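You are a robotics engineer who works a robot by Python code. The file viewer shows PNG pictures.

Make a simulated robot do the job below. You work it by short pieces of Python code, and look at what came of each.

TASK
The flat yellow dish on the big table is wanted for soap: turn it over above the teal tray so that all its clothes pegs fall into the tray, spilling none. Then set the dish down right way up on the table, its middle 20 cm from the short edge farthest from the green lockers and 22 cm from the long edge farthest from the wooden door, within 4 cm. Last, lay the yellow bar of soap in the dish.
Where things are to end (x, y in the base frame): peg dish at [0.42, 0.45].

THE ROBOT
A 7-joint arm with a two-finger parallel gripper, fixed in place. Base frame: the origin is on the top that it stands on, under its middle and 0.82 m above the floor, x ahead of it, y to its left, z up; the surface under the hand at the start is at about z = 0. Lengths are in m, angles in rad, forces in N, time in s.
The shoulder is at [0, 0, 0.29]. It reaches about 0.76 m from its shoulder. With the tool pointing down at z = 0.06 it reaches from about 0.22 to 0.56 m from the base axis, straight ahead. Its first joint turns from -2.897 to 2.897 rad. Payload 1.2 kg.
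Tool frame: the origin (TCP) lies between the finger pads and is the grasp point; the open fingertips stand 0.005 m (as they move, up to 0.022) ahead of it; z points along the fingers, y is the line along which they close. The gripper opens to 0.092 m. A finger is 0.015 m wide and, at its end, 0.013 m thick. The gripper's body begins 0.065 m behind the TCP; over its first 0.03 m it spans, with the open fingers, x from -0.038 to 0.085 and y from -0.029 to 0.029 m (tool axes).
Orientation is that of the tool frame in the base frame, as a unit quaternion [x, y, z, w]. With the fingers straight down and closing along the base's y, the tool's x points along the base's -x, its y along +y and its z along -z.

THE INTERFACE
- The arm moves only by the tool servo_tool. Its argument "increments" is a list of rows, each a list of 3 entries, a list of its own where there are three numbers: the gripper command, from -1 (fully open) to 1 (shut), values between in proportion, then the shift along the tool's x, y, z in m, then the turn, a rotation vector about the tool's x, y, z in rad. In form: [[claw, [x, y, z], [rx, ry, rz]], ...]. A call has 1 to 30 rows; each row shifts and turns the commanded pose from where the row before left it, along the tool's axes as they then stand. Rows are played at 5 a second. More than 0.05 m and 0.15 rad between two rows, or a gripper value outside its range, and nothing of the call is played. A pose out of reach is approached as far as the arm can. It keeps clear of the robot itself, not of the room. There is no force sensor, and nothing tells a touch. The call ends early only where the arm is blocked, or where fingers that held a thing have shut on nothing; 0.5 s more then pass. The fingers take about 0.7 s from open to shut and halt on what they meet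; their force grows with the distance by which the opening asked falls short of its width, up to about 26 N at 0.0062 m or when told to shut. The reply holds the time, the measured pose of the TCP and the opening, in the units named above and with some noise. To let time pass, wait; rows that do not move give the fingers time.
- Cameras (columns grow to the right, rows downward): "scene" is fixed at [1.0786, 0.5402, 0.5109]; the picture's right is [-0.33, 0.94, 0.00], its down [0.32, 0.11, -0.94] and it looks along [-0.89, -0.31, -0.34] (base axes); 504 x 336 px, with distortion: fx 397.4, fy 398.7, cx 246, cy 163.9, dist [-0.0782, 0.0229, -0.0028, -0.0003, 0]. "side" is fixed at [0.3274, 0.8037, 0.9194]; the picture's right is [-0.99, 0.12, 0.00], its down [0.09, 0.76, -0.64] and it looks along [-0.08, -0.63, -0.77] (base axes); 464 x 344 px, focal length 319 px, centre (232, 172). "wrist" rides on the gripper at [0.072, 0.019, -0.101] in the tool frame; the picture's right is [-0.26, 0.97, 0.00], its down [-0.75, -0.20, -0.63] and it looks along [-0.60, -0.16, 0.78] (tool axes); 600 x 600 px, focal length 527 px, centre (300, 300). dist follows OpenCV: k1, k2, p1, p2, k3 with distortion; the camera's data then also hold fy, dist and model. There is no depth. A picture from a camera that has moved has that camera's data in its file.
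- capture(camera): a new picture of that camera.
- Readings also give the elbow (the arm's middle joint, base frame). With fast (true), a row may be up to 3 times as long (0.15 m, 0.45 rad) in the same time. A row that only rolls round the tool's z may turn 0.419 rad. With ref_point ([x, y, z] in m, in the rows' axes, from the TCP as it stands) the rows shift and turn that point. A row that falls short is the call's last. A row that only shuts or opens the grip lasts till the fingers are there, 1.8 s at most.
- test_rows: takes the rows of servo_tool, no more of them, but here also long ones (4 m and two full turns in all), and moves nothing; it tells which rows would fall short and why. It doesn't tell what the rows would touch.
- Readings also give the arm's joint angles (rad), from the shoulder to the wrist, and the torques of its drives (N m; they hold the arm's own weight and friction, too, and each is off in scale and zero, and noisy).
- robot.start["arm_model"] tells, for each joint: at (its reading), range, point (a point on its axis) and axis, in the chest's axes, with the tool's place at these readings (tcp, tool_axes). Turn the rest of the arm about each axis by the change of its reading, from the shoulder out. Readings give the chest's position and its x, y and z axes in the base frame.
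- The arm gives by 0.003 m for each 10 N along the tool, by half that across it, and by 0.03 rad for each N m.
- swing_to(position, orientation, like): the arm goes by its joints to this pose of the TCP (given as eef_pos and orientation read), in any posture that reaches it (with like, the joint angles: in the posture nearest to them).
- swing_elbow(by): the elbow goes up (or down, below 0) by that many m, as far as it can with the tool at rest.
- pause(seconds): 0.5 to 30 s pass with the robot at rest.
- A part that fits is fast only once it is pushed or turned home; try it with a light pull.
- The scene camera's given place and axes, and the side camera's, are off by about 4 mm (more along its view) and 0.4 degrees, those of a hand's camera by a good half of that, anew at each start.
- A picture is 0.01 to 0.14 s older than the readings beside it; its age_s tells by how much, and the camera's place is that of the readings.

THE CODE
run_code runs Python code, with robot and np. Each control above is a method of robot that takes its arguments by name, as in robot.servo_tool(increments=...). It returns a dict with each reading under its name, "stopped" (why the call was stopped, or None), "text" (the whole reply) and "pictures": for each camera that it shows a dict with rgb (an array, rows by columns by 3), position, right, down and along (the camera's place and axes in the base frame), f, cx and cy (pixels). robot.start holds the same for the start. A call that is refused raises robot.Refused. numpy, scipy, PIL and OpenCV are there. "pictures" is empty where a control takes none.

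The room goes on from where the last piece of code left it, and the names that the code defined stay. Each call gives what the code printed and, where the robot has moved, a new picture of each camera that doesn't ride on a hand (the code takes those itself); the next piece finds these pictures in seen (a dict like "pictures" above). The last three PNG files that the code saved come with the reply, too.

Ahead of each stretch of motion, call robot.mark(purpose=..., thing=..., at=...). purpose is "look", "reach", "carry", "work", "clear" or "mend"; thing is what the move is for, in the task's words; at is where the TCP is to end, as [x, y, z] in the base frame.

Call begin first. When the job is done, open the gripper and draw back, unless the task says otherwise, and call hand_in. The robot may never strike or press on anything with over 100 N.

Request:
begin()

```text
The code runs in /workdir/runs/start0.
time_s: 0.0
eef_pos: [0.0474, 0.3004, 0.3634]
orientation: [0.0, 1.0, 0.001, -0.001]
gripper_width: 0.0921
joint angles: [-1.114, 0.009, 0.307, 1.749, 0.016, 1.384, 1.405]
joint torques: [0.01, -4.03, -0.13, -3.57, -0.02, -0.02, -0.01]
elbow: [0.0077, 0.0351, 0.5818]
chest position: [0.0004, -0.0004, 0.2908]
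chest axes: [[1.0, 0.0, 0.0], [0.0, 1.0, 0.0], [0.0, 0.0, 1.0]]
at 0 s; pictures: scene, side
```

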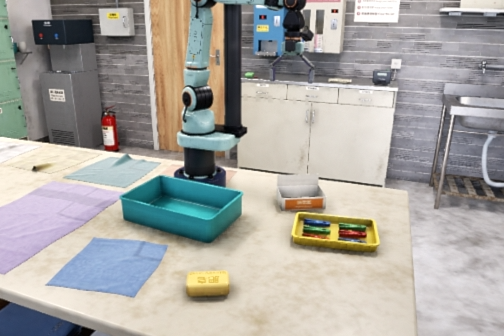

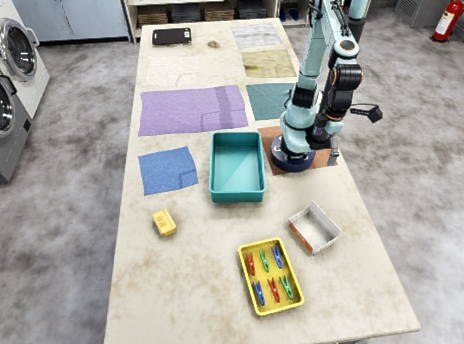

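```python
import numpy as np, cv2
from PIL import Image
print(robot.start.keys())
for k,v in robot.start.items():
    if k not in('pictures',): print(k,v)
P=robot.start['pictures']
for k,v in P.items():
    print(k,{a:b for a,b in v.items() if a!='rgb'})
    Image.fromarray(v['rgb']).resize((v['rgb'].shape[1]*3,v['rgb'].shape[0]*3),Image.BICUBIC).save(k+'.png')
w=robot.capture(camera='wrist')
print(w['text'])
v=w['pictures']['wrist']
print({a:b for a,b in v.items() if a!='rgb'})
Image.fromarray(v['rgb']).save('wrist.png')
```

```text
dict_keys(['stopped', 'text', 'time_s', 'eef_pos', 'orientation', 'gripper_width', 'joint angles', 'joint torques', 'elbow', 'chest position', 'chest axes', 'pictures', 'arm_model'])
stopped None
text time_s: 0.0
eef_pos: [0.0474, 0.3004, 0.3634]
orientation: [0.0, 1.0, 0.001, -0.001]
gripper_width: 0.0921
joint angles: [-1.114, 0.009, 0.307, 1.749, 0.016, 1.384, 1.405]
joint torques: [0.01, -4.03, -0.13, -3.57, -0.02, -0.02, -0.01]
elbow: [0.0077, 0.0351, 0.5818]
chest position: [0.0004, -0.0004, 0.2908]
chest axes: [[1.0, 0.0, 0.0], [0.0, 1.0, 0.0], [0.0, 0.0, 1.0]]
time_s 0.0
eef_pos [0.0474, 0.3004, 0.3634]
orientation [0.0, 1.0, 0.001, -0.001]
gripper_width 0.0921
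joint angles [-1.114, 0.009, 0.307, 1.749, 0.016, 1.384, 1.405]
joint torques [0.01, -4.03, -0.13, -3.57, -0.02, -0.02, -0.01]
elbow [0.0077, 0.0351, 0.5818]
chest position [0.0004, -0.0004, 0.2908]
chest axes [[1.0, 0.0, 0.0], [0.0, 1.0, 0.0], [0.0, 0.0, 1.0]]
arm_model {'at': [-1.11369, 0.00908, 0.307, 1.74882, 0.01518, 1.38405, 1.40569], 'range': [[-2.86234, 2.86234], [-1.46608, 2.05949], [-2.56563, 2.56563], [0.03491, 2.56563], [-1.46608, 1.46608], [-2.00713, 2.00713], [-3.00197, 3.00197]], 'point': [[0.0, 0.0, -0.1], [0.0, 0.0, 0.0], [0.0004, 0.0007, 0.087], [0.0057, 0.032, 0.2898], [0.0382, 0.2474, 0.2791], [0.047, 0.2997, 0.2691], [0.047, 0.2997, 0.1991]], 'axis': [[0.0, 0.0, -1.0], [-0.8973, 0.4414, 0.0], [0.004, 0.0082, 1.0], [-0.9887, 0.1497, 0.0028], [-0.0305, -0.1832, -0.9826], [-0.9864, 0.1643, 0.0], [0.0, 0.0, -1.0]], 'slides': [False, False, False, False, False, False, False], 'tcp': [0.047, 0.2997, 0.0731], 'tool_axes': [[-1.0, -0.0001, 0.0], [-0.0001, 1.0, 0.0], [0.0, 0.0, -1.0]]}
scene {'position': array([1.0786, 0.5402, 0.5109]), 'right': array([-0.3334,  0.9428,  0.    ]), 'down': array([ 0.3184,  0.1126, -0.9412]), 'along': array([-0.8874, -0.3138, -0.3377]), 'f': 397.4, 'cx': 246.0, 'cy': 163.9, 'fy': 398.7, 'dist': array([-0.0782,  0.0229, -0.0028, -0.0003,  0.    ]), 'model': 'radial', 'age_s': 0.075}
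wrist {'position': array([-0.0253,  0.3188,  0.4643]), 'right': array([0.2625, 0.9649, 0.0016]), 'down': array([ 0.7525, -0.2058,  0.6256]), 'along': array([ 0.6039, -0.163 , -0.7802]), 'f': 526.8, 'cx': 300.0, 'cy': 300.0, 'age_s': 0.087}
side {'position': array([0.3274, 0.8037, 0.9194]), 'right': array([-0.9924,  0.1233,  0.    ]), 'down': array([ 0.0949,  0.7643, -0.6378]), 'along': array([-0.0786, -0.633 , -0.7702]), 'f': 318.6, 'cx': 232.0, 'cy': 172.0, 'age_s': 0.091}
taken
{'position': array([-0.0253,  0.3188,  0.4643]), 'right': array([0.2625, 0.9649, 0.0016]), 'down': array([ 0.7525, -0.2058,  0.6256]), 'along': array([ 0.6039, -0.163 , -0.7802]), 'f': 526.8, 'cx': 300.0, 'cy': 300.0, 'age_s': 0.087}
at 0 s; pictures: scene.png, side.png, wrist.png
```

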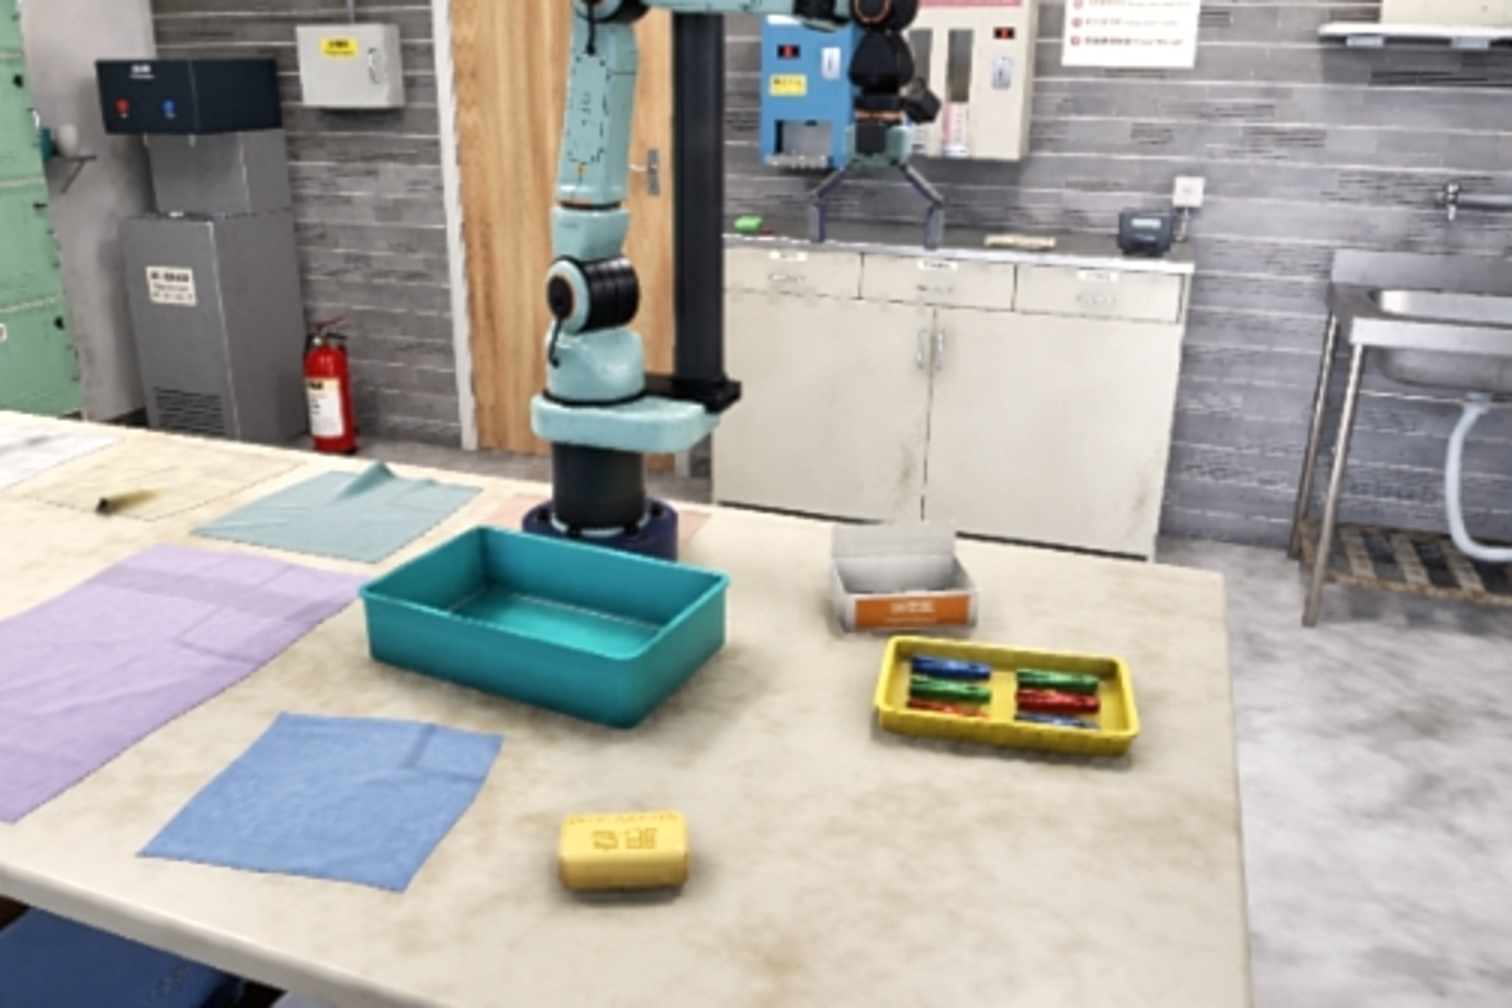

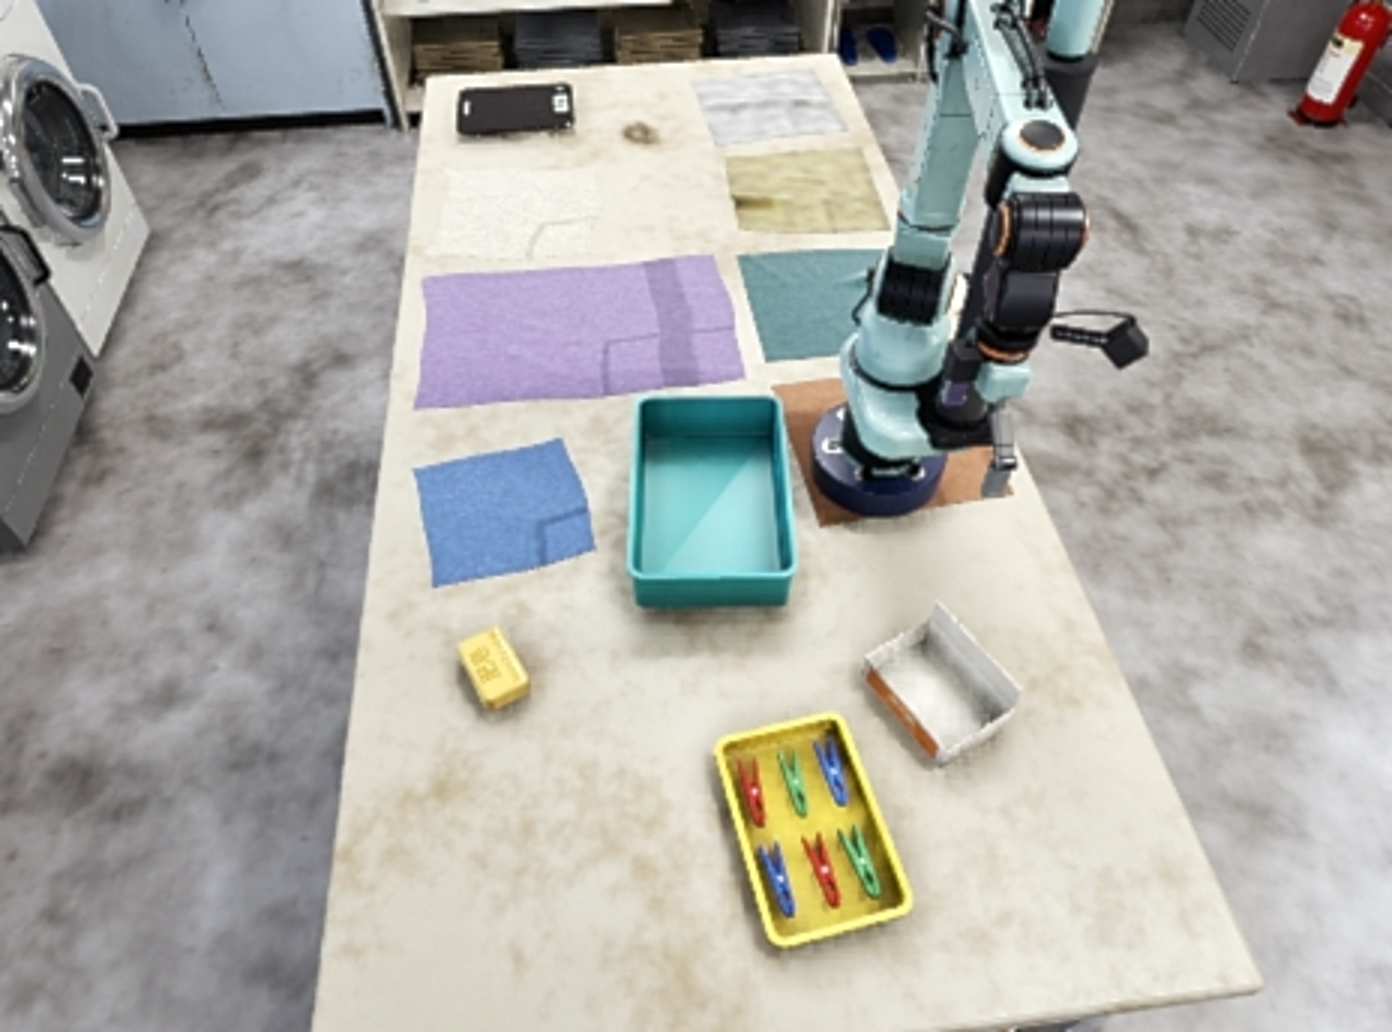

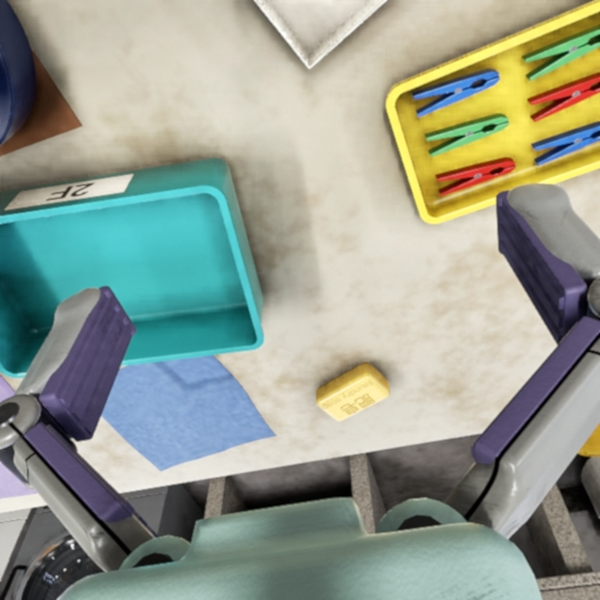

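```python
from scipy.spatial.transform import Rotation as Rot
from scipy.optimize import least_squares
C0={'scene':P['scene'],'side':P['side'],'wrist':w['pictures']['wrist']}
def Kd(c):
    K=np.array([[c['f'],0,c['cx']],[0,c.get('fy',c['f']),c['cy']],[0,0,1.]])
    return K,np.array(c.get('dist',np.zeros(5)),float)
def ray(c,uv):
    K,d=Kd(c)
    n=cv2.undistortPoints(np.array([[uv]],float),K,d)[0,0]
    r=n[0]*c['right']+n[1]*c['down']+c['along']
    return np.array(c['position']),r/np.linalg.norm(r)
def onz(c,uv,z):
    o,r=ray(c,uv); return o+r*(z-o[2])/r[2]
def proj(c,p):
    K,d=Kd(c); p=np.atleast_2d(p)-c['position']
    q=np.stack([p@c['right'],p@c['down'],p@c['along']],1)
    return cv2.projectPoints(q,np.zeros(3),np.zeros(3),K,d)[0][:,0]
def tri(*obs):
    A=np.zeros((3,3));b=np.zeros(3)
    for c,uv in obs:
        o,r=ray(c,uv);M=np.eye(3)-np.outer(r,r);A+=M;b+=M@o
    p=np.linalg.solve(A,b)
    return p,[np.round(proj(c,p)[0]-uv,1) for c,uv in obs]
def crop(c,box,s,name,pts=None,lines=None,grid=10):
    x0,y0,x1,y1=box
    im=cv2.resize(np.ascontiguousarray(c['rgb'][y0:y1,x0:x1]),None,fx=s,fy=s,interpolation=cv2.INTER_CUBIC)
    T=lambda u:(int(round((u[0]-x0+.5)*s)),int(round((u[1]-y0+.5)*s)))
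    if grid:
        for x in range((x0//grid+1)*grid,x1,grid):
            a=T((x,y0));cv2.line(im,(a[0],0),(a[0],8),(255,0,0),1);cv2.putText(im,str(x),(a[0]-12,20),0,.38,(255,0,0),1)
        for y in range((y0//grid+1)*grid,y1,grid):
            a=T((x0,y));cv2.line(im,(0,a[1]),(8,a[1]),(255,0,0),1);cv2.putText(im,str(y),(10,a[1]+4),0,.38,(255,0,0),1)
    if pts is not None:
        for u in proj(c,pts): cv2.circle(im,T(u),2,(255,0,255),-1)
    if lines is not None:
        for L in lines:
            u=proj(c,L)
            for a,b in zip(u[:-1],u[1:]): cv2.line(im,T(a),T(b),(255,0,255),1,cv2.LINE_AA)
    Image.fromarray(im).save(name)
crop(C0['scene'],(270,165,400,265),9,'a.png')
crop(C0['side'],(225,195,350,325),8,'b.png')
crop(C0['wrist'],(370,0,600,240),4,'c.png',grid=20)
```

```text
at 0 s; pictures: a.png, b.png, c.png
```

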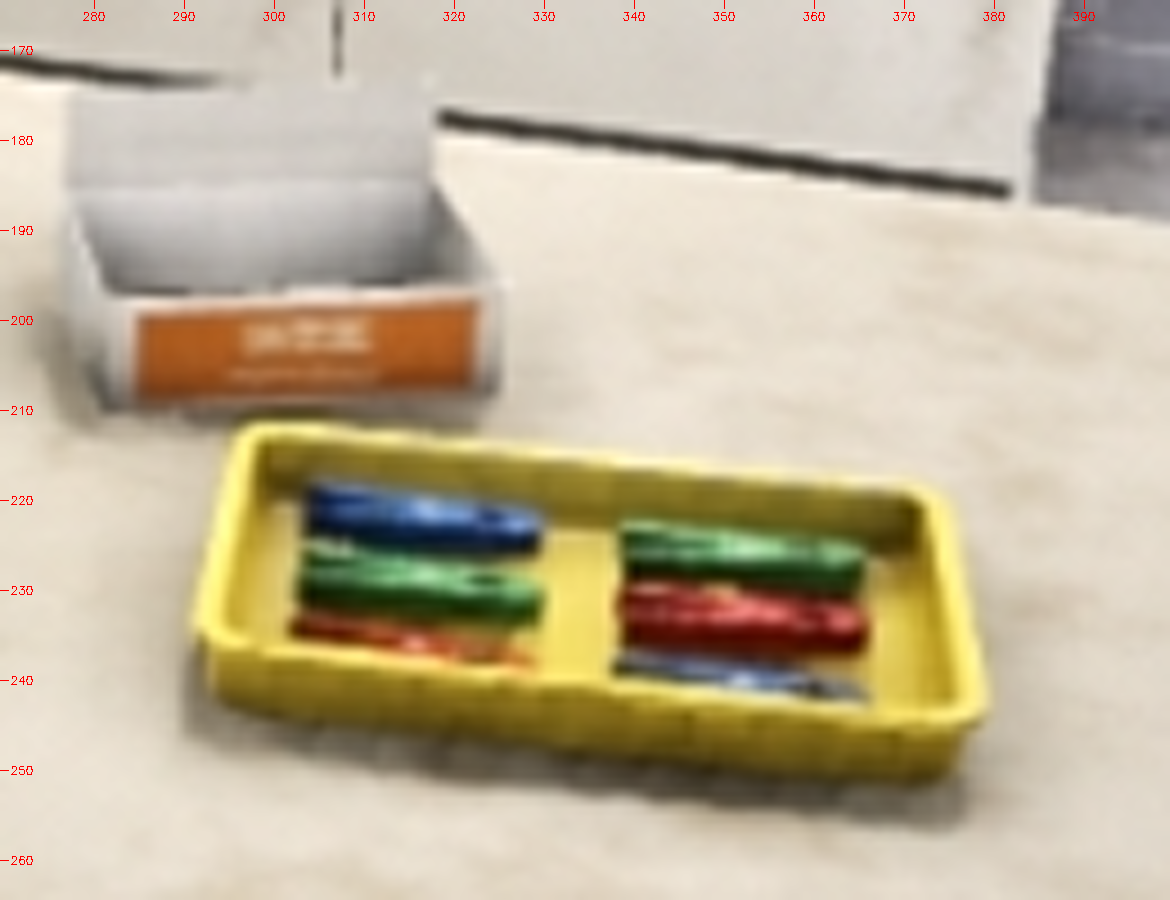

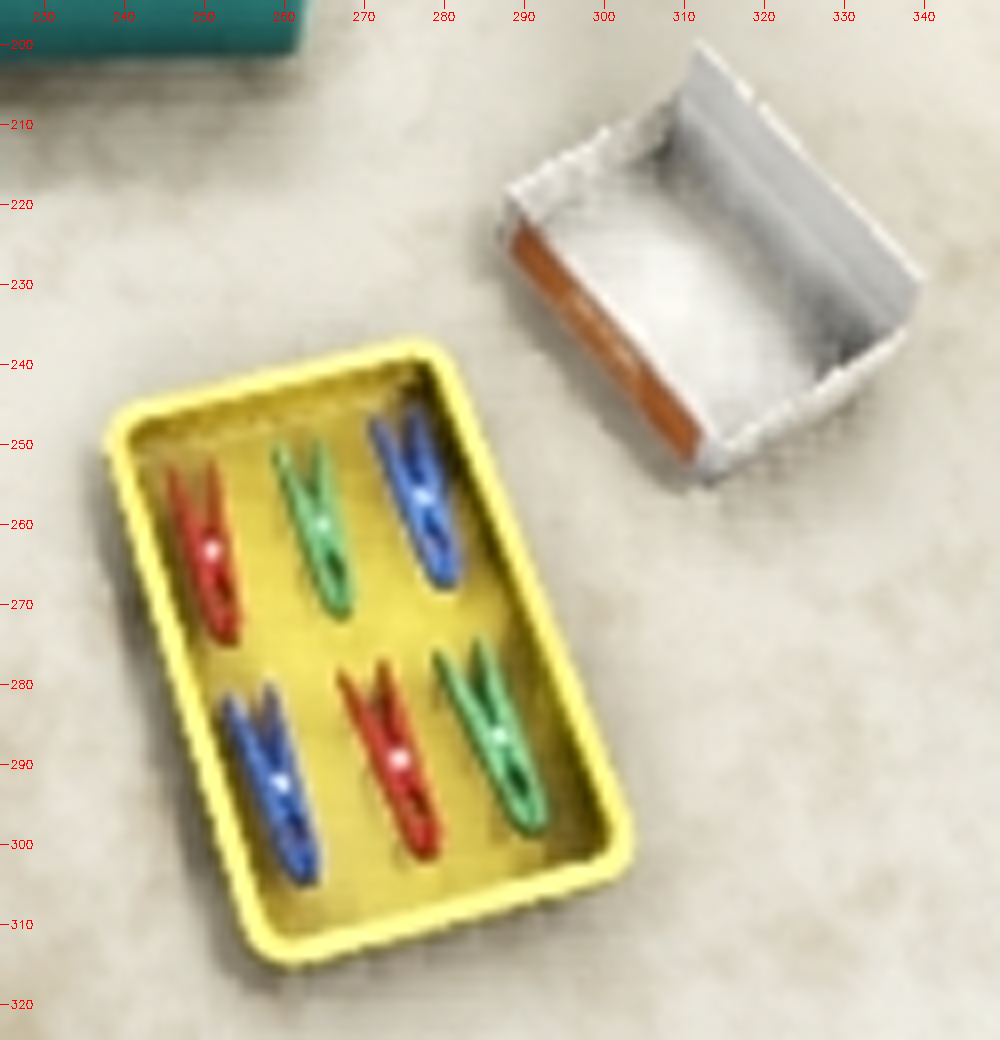

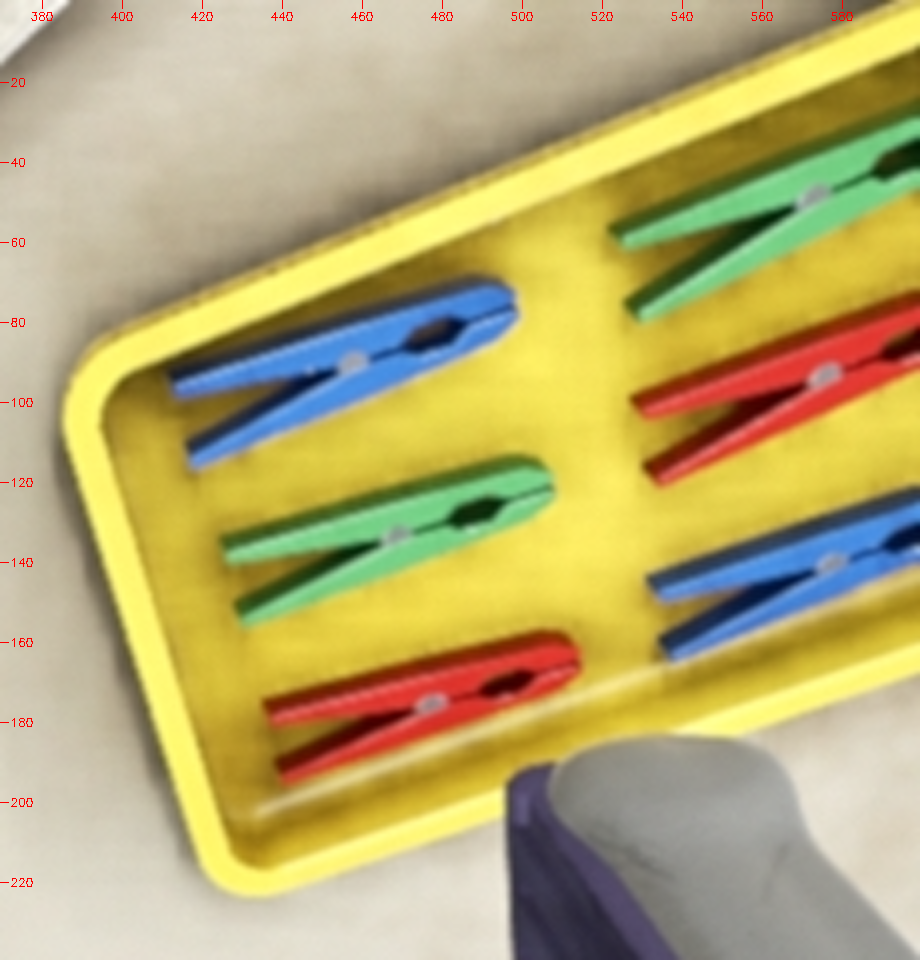

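```python
sc,sd,wr=C0['scene'],C0['side'],C0['wrist']
np.set_printoptions(precision=4,suppress=True,linewidth=150)
def U(box,s,x,y): return np.array([box[0]+x/s-.5,box[1]+y/s-.5])
A=lambda x,y:U((270,165),9,x,y);B=lambda x,y:U((225,195),8,x,y);Cc=lambda x,y:U((370,0),4,x,y)
print('pegs springs')
for b,c in [((424,497),(353,362)),((322,524),(397,537)),((212,551),(431,705)),((499,736),(815,196)),((400,759),(825,375)),((281,783),(831,564))]:
    print(tri((sd,B(*b)),(wr,Cc(*c))))
print('dish corners')
print(tri((sc,A(250,432)),(sd,B(432,352)),(wr,Cc(92,378))))
print(tri((sc,A(208,630)),(sd,B(117,422)),(wr,Cc(232,876))))
print(tri((sc,A(972,712)),(sd,B(272,950))))
print(tri((sc,A(928,492)),(sd,B(620,860))))
print('box')
print(tri((sc,A(115,305)),(sd,B(507,190)),(wr,(310,67))))
print(tri((sc,A(495,285)),(sd,B(725,455))))
print(tri((sc,A(72,92)),(sd,B(698,42))))
print(tri((sc,A(432,80)),(sd,B(925,278))))
crop(sc,(110,165,255,250),8,'a.png')
crop(sd,(140,120,280,245),8,'b.png')
crop(wr,(0,140,400,440),3,'c.png',grid=20)
```

```text
pegs springs
(array([0.1403, 0.4087, 0.0191]), [array([0., 0.]), array([-0.1,  0.1])])
(array([0.1803, 0.4147, 0.0191]), [array([0.1, 0.1]), array([-0.3,  0.3])])
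(array([0.2226, 0.4197, 0.0182]), [array([0.1, 0.1]), array([-0.2,  0.3])])
(array([0.1328, 0.4995, 0.0171]), [array([0., 0.]), array([-0.1,  0.1])])
(array([0.1693, 0.5032, 0.0173]), [array([0., 0.]), array([-0.1,  0.1])])
(array([0.2122, 0.5064, 0.0173]), [array([0.1, 0.1]), array([-0.3,  0.3])])
dish corners
(array([0.1266, 0.3533, 0.0275]), [array([1.2, 0.1]), array([-0.1, -0.2]), array([-3. ,  1.1])])
(array([0.2501, 0.3682, 0.0288]), [array([0.8, 0.5]), array([ 0.4, -0.2]), array([-1.4,  1.8])])
(array([0.2266, 0.5633, 0.0288]), [array([0.1, 0. ]), array([-0. , -0.1])])
(array([0.1039, 0.5476, 0.0282]), [array([0.6, 0.3]), array([-0. , -0.7])])
box
(array([0.0849, 0.2968, 0.0434]), [array([-0.1, -0.2]), array([0.1, 0.3]), array([-0.7,  0.5])])
(array([0.0296, 0.4109, 0.0405]), [array([1.3, 0.8]), array([-0.2, -1.5])])
(array([0.0033, 0.2595, 0.0796]), [array([-0.1, -0.1]), array([0. , 0.1])])
(array([-0.0519,  0.3711,  0.0773]), [array([0.2, 0.1]), array([-0. , -0.2])])
at 0 s; pictures: a.png, b.png, c.png
```

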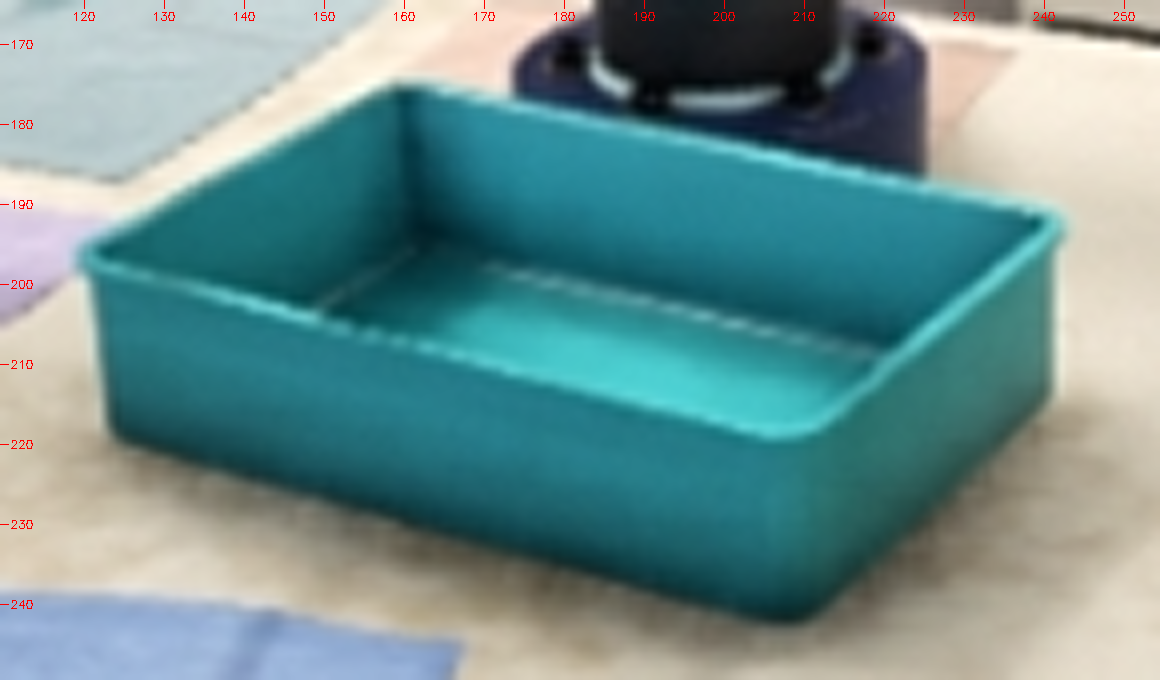

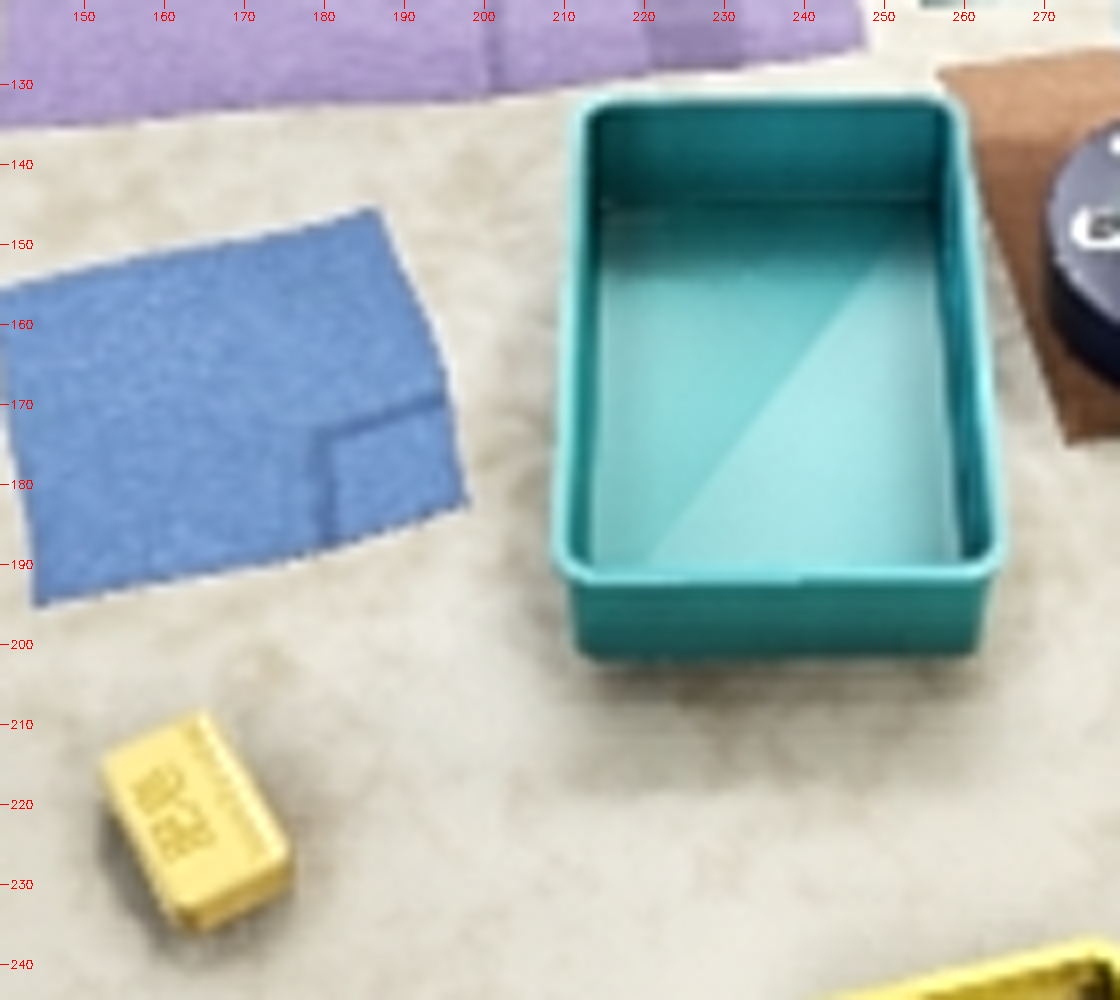

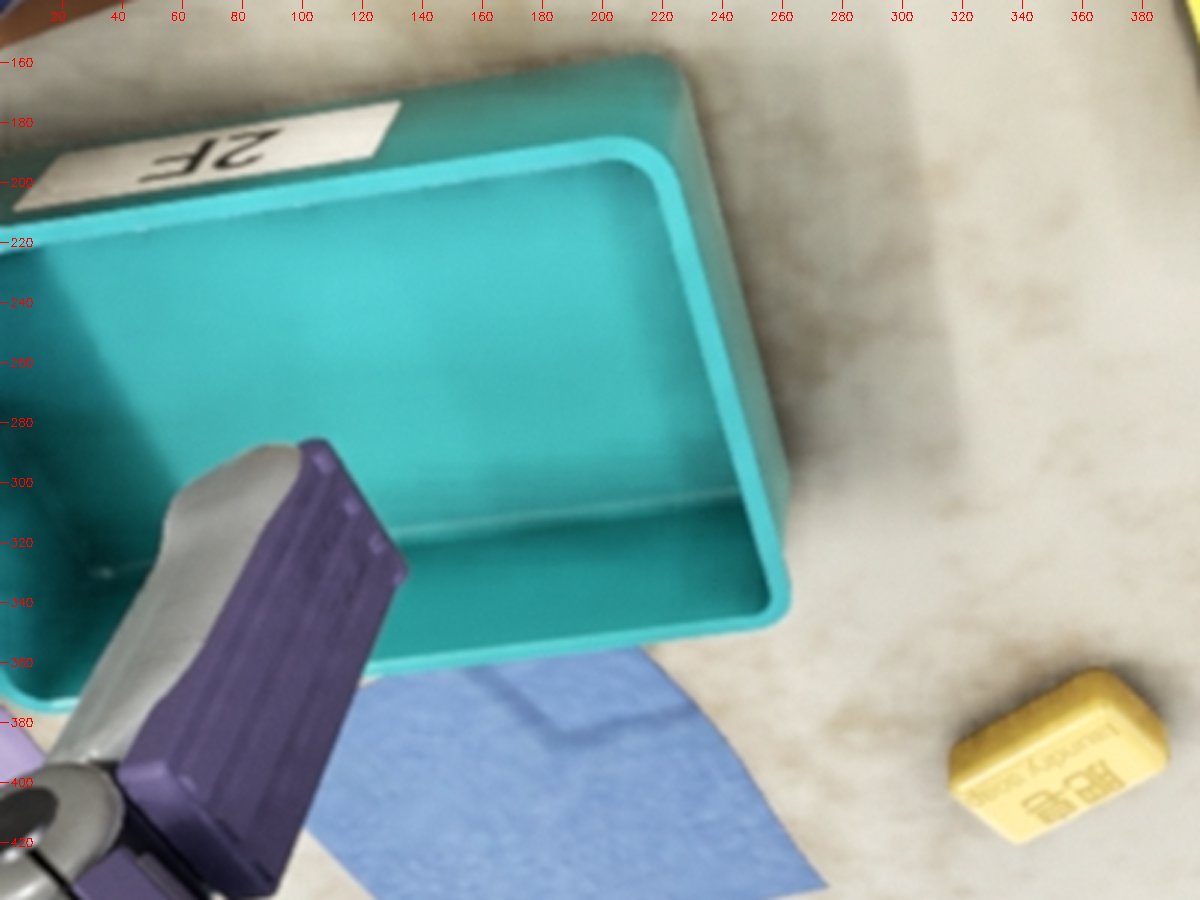

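```python
A2=lambda x,y:U((110,165),8,x,y);B2=lambda x,y:U((140,120),8,x,y);C2=lambda x,y:U((0,140),3,x,y)
print('tray')
print(tri((sc,A2(1055,218)),(sd,B2(992,568)),(wr,C2(650,157))))
print(tri((sc,A2(795,432)),(sd,B2(565,572)),(wr,C2(775,613))))
print(tri((sc,A2(87,255)),(sd,B2(585,102)),(wr,C2(20,700))))
print(tri((sc,A2(400,82)),(sd,B2(953,100))))
print('cloth')
S3=lambda x,y:np.array([x/3-.5,y/3-.5])
print(tri((sc,S3(404,892)),(sd,B2(34,607)),(wr,(275.5,435))))
print(tri((sc,S3(504,736)),(sd,B2(468,505))))
print(tri((sc,S3(279,713)),(sd,B2(377,207))))
print(tri((sc,S3(137,855)),(sd,S3(414,468)),(wr,(161,470))))
print(tri((sc,A2(1018,50)),(sd,B2(1067,447)),(wr,(81,125))))
print('table')
for u in [(1262,988),(313,1030),(425,76),(835,55)]: print(onz(sd,S3(*u),0))
for u in [(1222,572),(1250,1000),(0,862),(430,1005)]: print(onz(sc,S3(*u),0))
crop(sc,(175,260,240,305),16,'a.png')
crop(sd,(140,200,190,245),16,'b.png')
crop(wr,(305,350,400,430),10,'c.png',grid=20)
```

```text
tray
(array([0.149 , 0.2001, 0.0751]), [array([0.7, 0.2]), array([-0.3, -0.2]), array([-1.6,  0.1])])
(array([0.3215, 0.1804, 0.0746]), [array([0.2, 0.4]), array([ 0.3, -0.1]), array([-0.2,  1. ])])
(array([ 0.2901, -0.0918,  0.0765]), [array([0. , 0.2]), array([0.2, 0.4]), array([-1.6,  1.7])])
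(array([ 0.1153, -0.0766,  0.0756]), [array([0.3, 0.2]), array([-0.1, -0.3])])
cloth
(array([0.5544, 0.1238, 0.0075]), [array([0.6, 0. ]), array([-0.1,  0.5]), array([-1.7,  1. ])])
(array([0.3626, 0.0878, 0.008 ]), [array([0.3, 0.2]), array([-0.1, -0.3])])
(array([ 0.3973, -0.1061,  0.0081]), [array([0.3, 0.3]), array([-0.1, -0.3])])
(array([ 0.5892, -0.0681,  0.009 ]), [array([1.1, 0.1]), array([-0.4,  0.8]), array([-3. ,  1.6])])
(array([0.0833, 0.1486, 0.0978]), [array([-3.7,  2.8]), array([ 7.3, -3.3]), array([29.7, 18.7])])
table
[-0.1967  0.6477  0.    ]
[0.6345 0.5782 0.    ]
[ 0.6377 -1.1705  0.    ]
[-0.205  -1.1585  0.    ]
[-0.1989  0.6429  0.    ]
[0.4685 0.6435 0.    ]
[ 0.6231 -0.1654  0.    ]
[0.6292 0.1897 0.    ]
at 0 s; pictures: a.png, b.png, c.png
```

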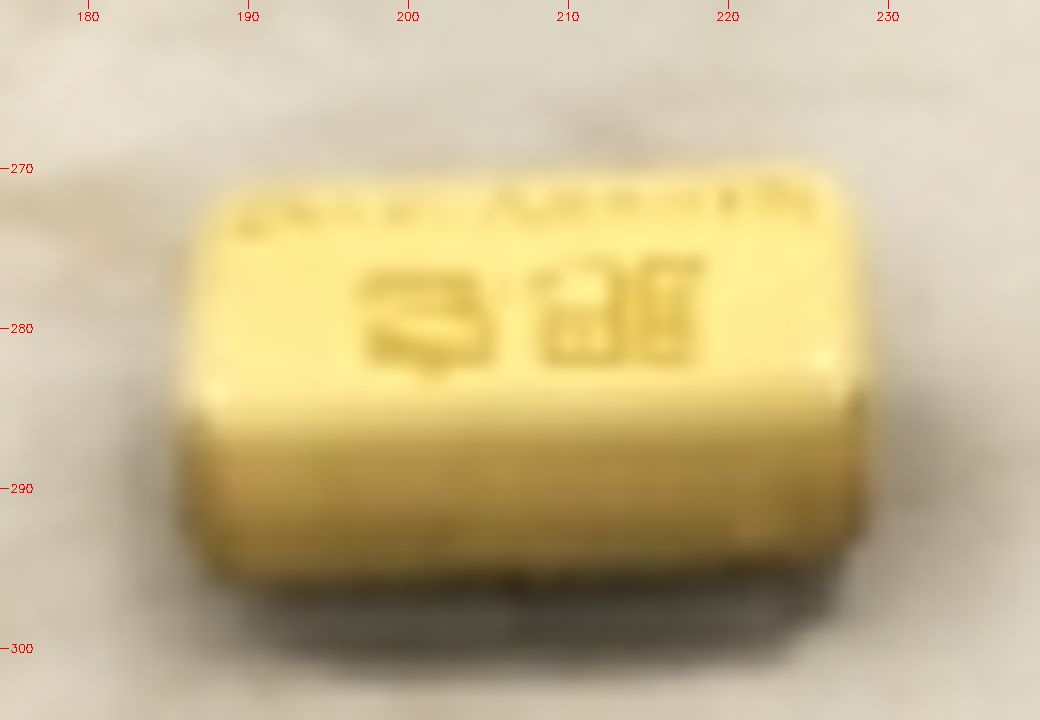

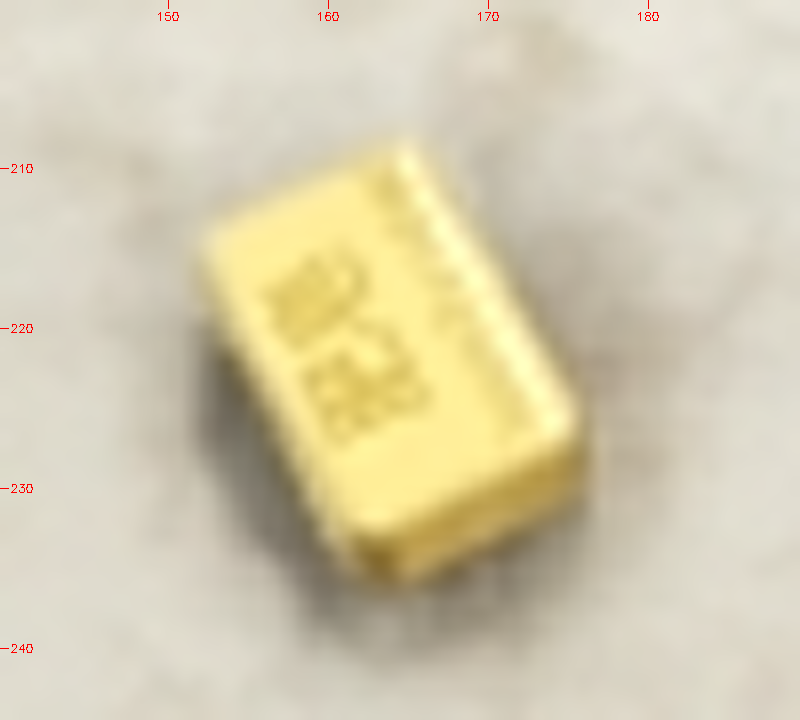

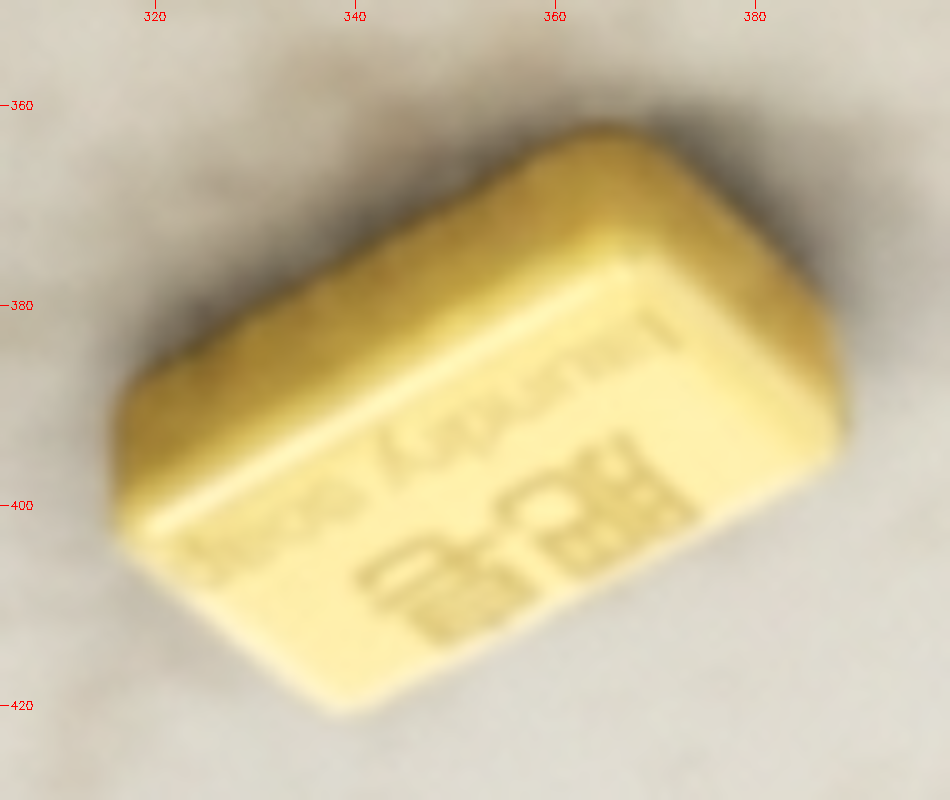

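```python
AM=robot.start['arm_model']
q0=np.array(AM['at']);RNG=np.array(AM['range']);PT=np.array(AM['point'])+[0,0,.29];AX=np.array(AM['axis']);AX/=np.linalg.norm(AX,axis=1)[:,None]
TCP0=np.array(AM['tcp'])+[0,0,.29];R0=np.array(AM['tool_axes']).T
def rod(a,t):
    K=np.array([[0,-a[2],a[1]],[a[2],0,-a[0]],[-a[1],a[0],0]]);return np.eye(3)+np.sin(t)*K+(1-np.cos(t))*K@K
def fk(q,full=False):
    R=np.eye(3);t=np.zeros(3);ps=[];axs=[]
    for i in range(7):
        ps.append(R@PT[i]+t);axs.append(R@AX[i])
        Ri=rod(AX[i],q[i]-q0[i]);t=t+R@(PT[i]-Ri@PT[i]);R=R@Ri
    p=R@TCP0+t;Rt=R@R0
    return (p,Rt,np.array(ps),np.array(axs)) if full else (p,Rt)
r=robot.test_rows(increments=[[-1,[-0.15,0.06,0.3],[0,0,0]],[-1,[0,-0.3,-0.2],[0,0,0]],[-1,[0,0,0],[1.57,0,0]],[-1,[0,0,0],[0.8,0,0]]])
print(r)
A3=lambda x,y:U((175,260),16,x,y);B3=lambda x,y:U((140,200),16,x,y);C3=lambda x,y:U((305,350),10,x,y)
print(tri((sc,A3(428,318)),(sd,B3(315,295)),(wr,C3(455,590))))
print(tri((sc,A3(622,313)),(sd,B3(362,385)),(wr,C3(598,510))))
print(tri((sc,A3(215,395)),(sd,B3(210,240)),(wr,C3(340,708))))
print(tri((sc,A3(835,365)),(sd,B3(365,525)),(wr,C3(825,450))))
print(tri((sc,A3(820,170)),(sd,B3(565,420)),(wr,C3(640,270))))
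print(tri((sc,A3(230,195)),(sd,B3(400,150)),(wr,C3(145,530))))
print('post',tri((sc,S3(700,385)),(sd,S3(958,415))))
```

```text
{'stopped': None, 'text': "would fall short: row 3, 4 (row 3: the arm would meet the robot's body; short by 0.0 m and 0.244 rad; no clear posture reaches the last pose from here)", 'would fall short': "row 3, 4 (row 3: the arm would meet the robot's body; short by 0.0 m and 0.244 rad; no clear posture reaches the last pose from here)", 'pictures': {}}
(array([0.4927, 0.2411, 0.0359]), [array([0.7, 0.2]), array([0.2, 0.5]), array([-1.9,  1.5])])
(array([0.483 , 0.2621, 0.0352]), [array([0.4, 0.2]), array([0.2, 0.3]), array([-1.1,  1.2])])
(array([0.5142, 0.2226, 0.0339]), [array([0.6, 0.6]), array([0.3, 0.1]), array([-1.1,  1.4])])
(array([0.4821, 0.291 , 0.033 ]), [array([0.8, 0.6]), array([ 0.3, -0.1]), array([-1. ,  1.3])])
(array([0.4438, 0.2738, 0.0333]), [array([0.9, 0.2]), array([0.1, 0.3]), array([-2.1,  1.3])])
(array([0.4759, 0.2056, 0.033 ]), [array([0.8, 0.7]), array([0.4, 0.2]), array([-1.7,  2.1])])
post (array([-0.0425,  0.1011,  0.1974]), [array([0.3, 0.2]), array([-0.1, -0.3])])
at 0 s; pictures: scene, side
```

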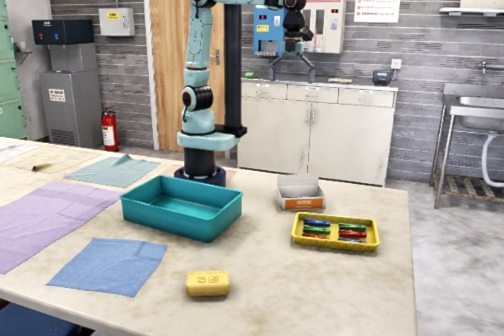

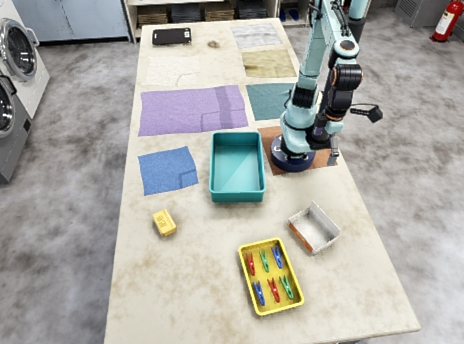

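```python
import time,re
def Rz(d): return Rot.from_euler('z',d,degrees=True).as_matrix()
def Rax(a,d): return Rot.from_rotvec(np.array(a,float)/np.linalg.norm(a)*np.radians(d)).as_matrix()
def pose(r): return np.array(r['eef_pos']),Rot.from_quat(r['orientation']).as_matrix()
def rows_from(p,R,poses,g=None):
    rows=[]
    for t in poses:
        p1,R1=t[0],t[1];gg=t[2] if len(t)>2 else g
        rows.append([float(gg),(R.T@(p1-p)).tolist(),Rot.from_matrix(R.T@R1).as_rotvec().tolist()]);p,R=p1,R1
    return rows
ps,Rs=pose(robot.start)
DC=np.array([0.177,0.458,0]);DY=6.9;HV,HU,HH=0.064,0.100,0.025
TC=np.array([0.219,0.053,0]);TY=-6.7
Z=np.array([0,0,1.])
W={'+v':np.array([1.,0,0]),'-v':np.array([-1.,0,0]),'+u':np.array([0,1.,0]),'-u':np.array([0,-1.,0])}
def half(wn): return HV if wn[1]=='v' else HU
def grasp(wn,sg,L):
    w_=W[wn];a=sg*np.cross(Z,w_);L=np.radians(L)
    z=np.sin(L)*a-np.cos(L)*Z;x=np.cos(L)*a+np.sin(L)*Z
    return w_*half(wn)+Z*0.028,np.stack([x,np.cross(z,x),z],1)
def pourpose(pw,az,th,lip):
    # pw: pouring wall, az: world azimuth of pour direction
    w_=W[pw];yaw=az-np.degrees(np.arctan2(w_[1],w_[0]))
    Rd=Rz(yaw)@Rax(np.cross(Z,w_),th)
    return lip-Rd@(w_*half(pw)+Z*HH),Rd,yaw
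def wrap(a): return (a+180)%360-180
def trial(wn,sg,L,pw,az):
    gp,gR=grasp(wn,sg,L)
    T=lambda c,Rd:(c+Rd@gp,Rd@gR)
    poses=[T(DC+Z*.08,Rz(DY)),T(DC,Rz(DY)),T(DC+Z*.12,Rz(DY))]
    d=Rz(az)[:,0]
    c,Rd,yaw=pourpose(pw,az,20,TC+Z*.13)
    poses.append(T((DC+Z*.12+c)/2+[0.05,0,0],Rz(DY+wrap(yaw-DY)/2)))
    ths=[20,45,70,90,105,120,135,150,165]
    for th in ths:
        c,Rd,yaw=pourpose(pw,az,th,TC+Z*(.13 if th<30 else .09)-d*0.02)
        p,R=T(c,Rd)
        wz=(p-R[:,2]*.196)[2]
        if wz<.13:p=p+Z*(.13-wz)
        if p[2]<.14:p[2]=.14
        poses.append((p,R))
    t=robot.test_rows(increments=rows_from(ps,Rs,poses,-1))['text']
    return t
t0=time.time()
print(trial('-u',1,0,'+u',83),time.time()-t0)
print(trial('-u',-1,0,'+u',83),time.time()-t0)
print(trial('+v',1,45,'-v',173),time.time()-t0)
print(trial('-v',-1,45,'+v',-7),time.time()-t0)
```

```text
would fall short: row 1, 2, 3, 4, 5, 6, 7, 8, 9, 10, 11, 12, 13 (row 1: joint 5, 7 at its end (1 is at the shoulder); short by 0.057 m and 0.576 rad; no clear posture reaches the last pose from here; it does with the tool turned by [-0.524, 0.07, 0.0] rad about the base axes) 2.1679766178131104
would fall short: row 8, 9, 10, 11, 12, 13 (row 8: the arm would meet the robot's body; short by 0.013 m and 0.07 rad; no clear posture reaches the last pose from here; it does with the tool turned by [-0.524, 0.07, 0.0] rad about the base axes) 3.2827229499816895
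would fall short: row 7, 8, 9, 10, 11, 12, 13 (row 7: joint 4 at its end (1 is at the shoulder); short by 0.05 m and 0.401 rad; no clear posture reaches the last pose from here; it does with the tool turned by [0.052, -0.384, 0.367] rad about the base axes) 4.183371543884277
would fall short: row 4, 5, 6, 7, 11, 12, 13 (row 4: joint 4 at its end (1 is at the shoulder); short by 0.045 m and 0.035 rad; another posture of the arm reaches the last pose) 5.128324031829834
at 0 s; pictures: scene, side
```

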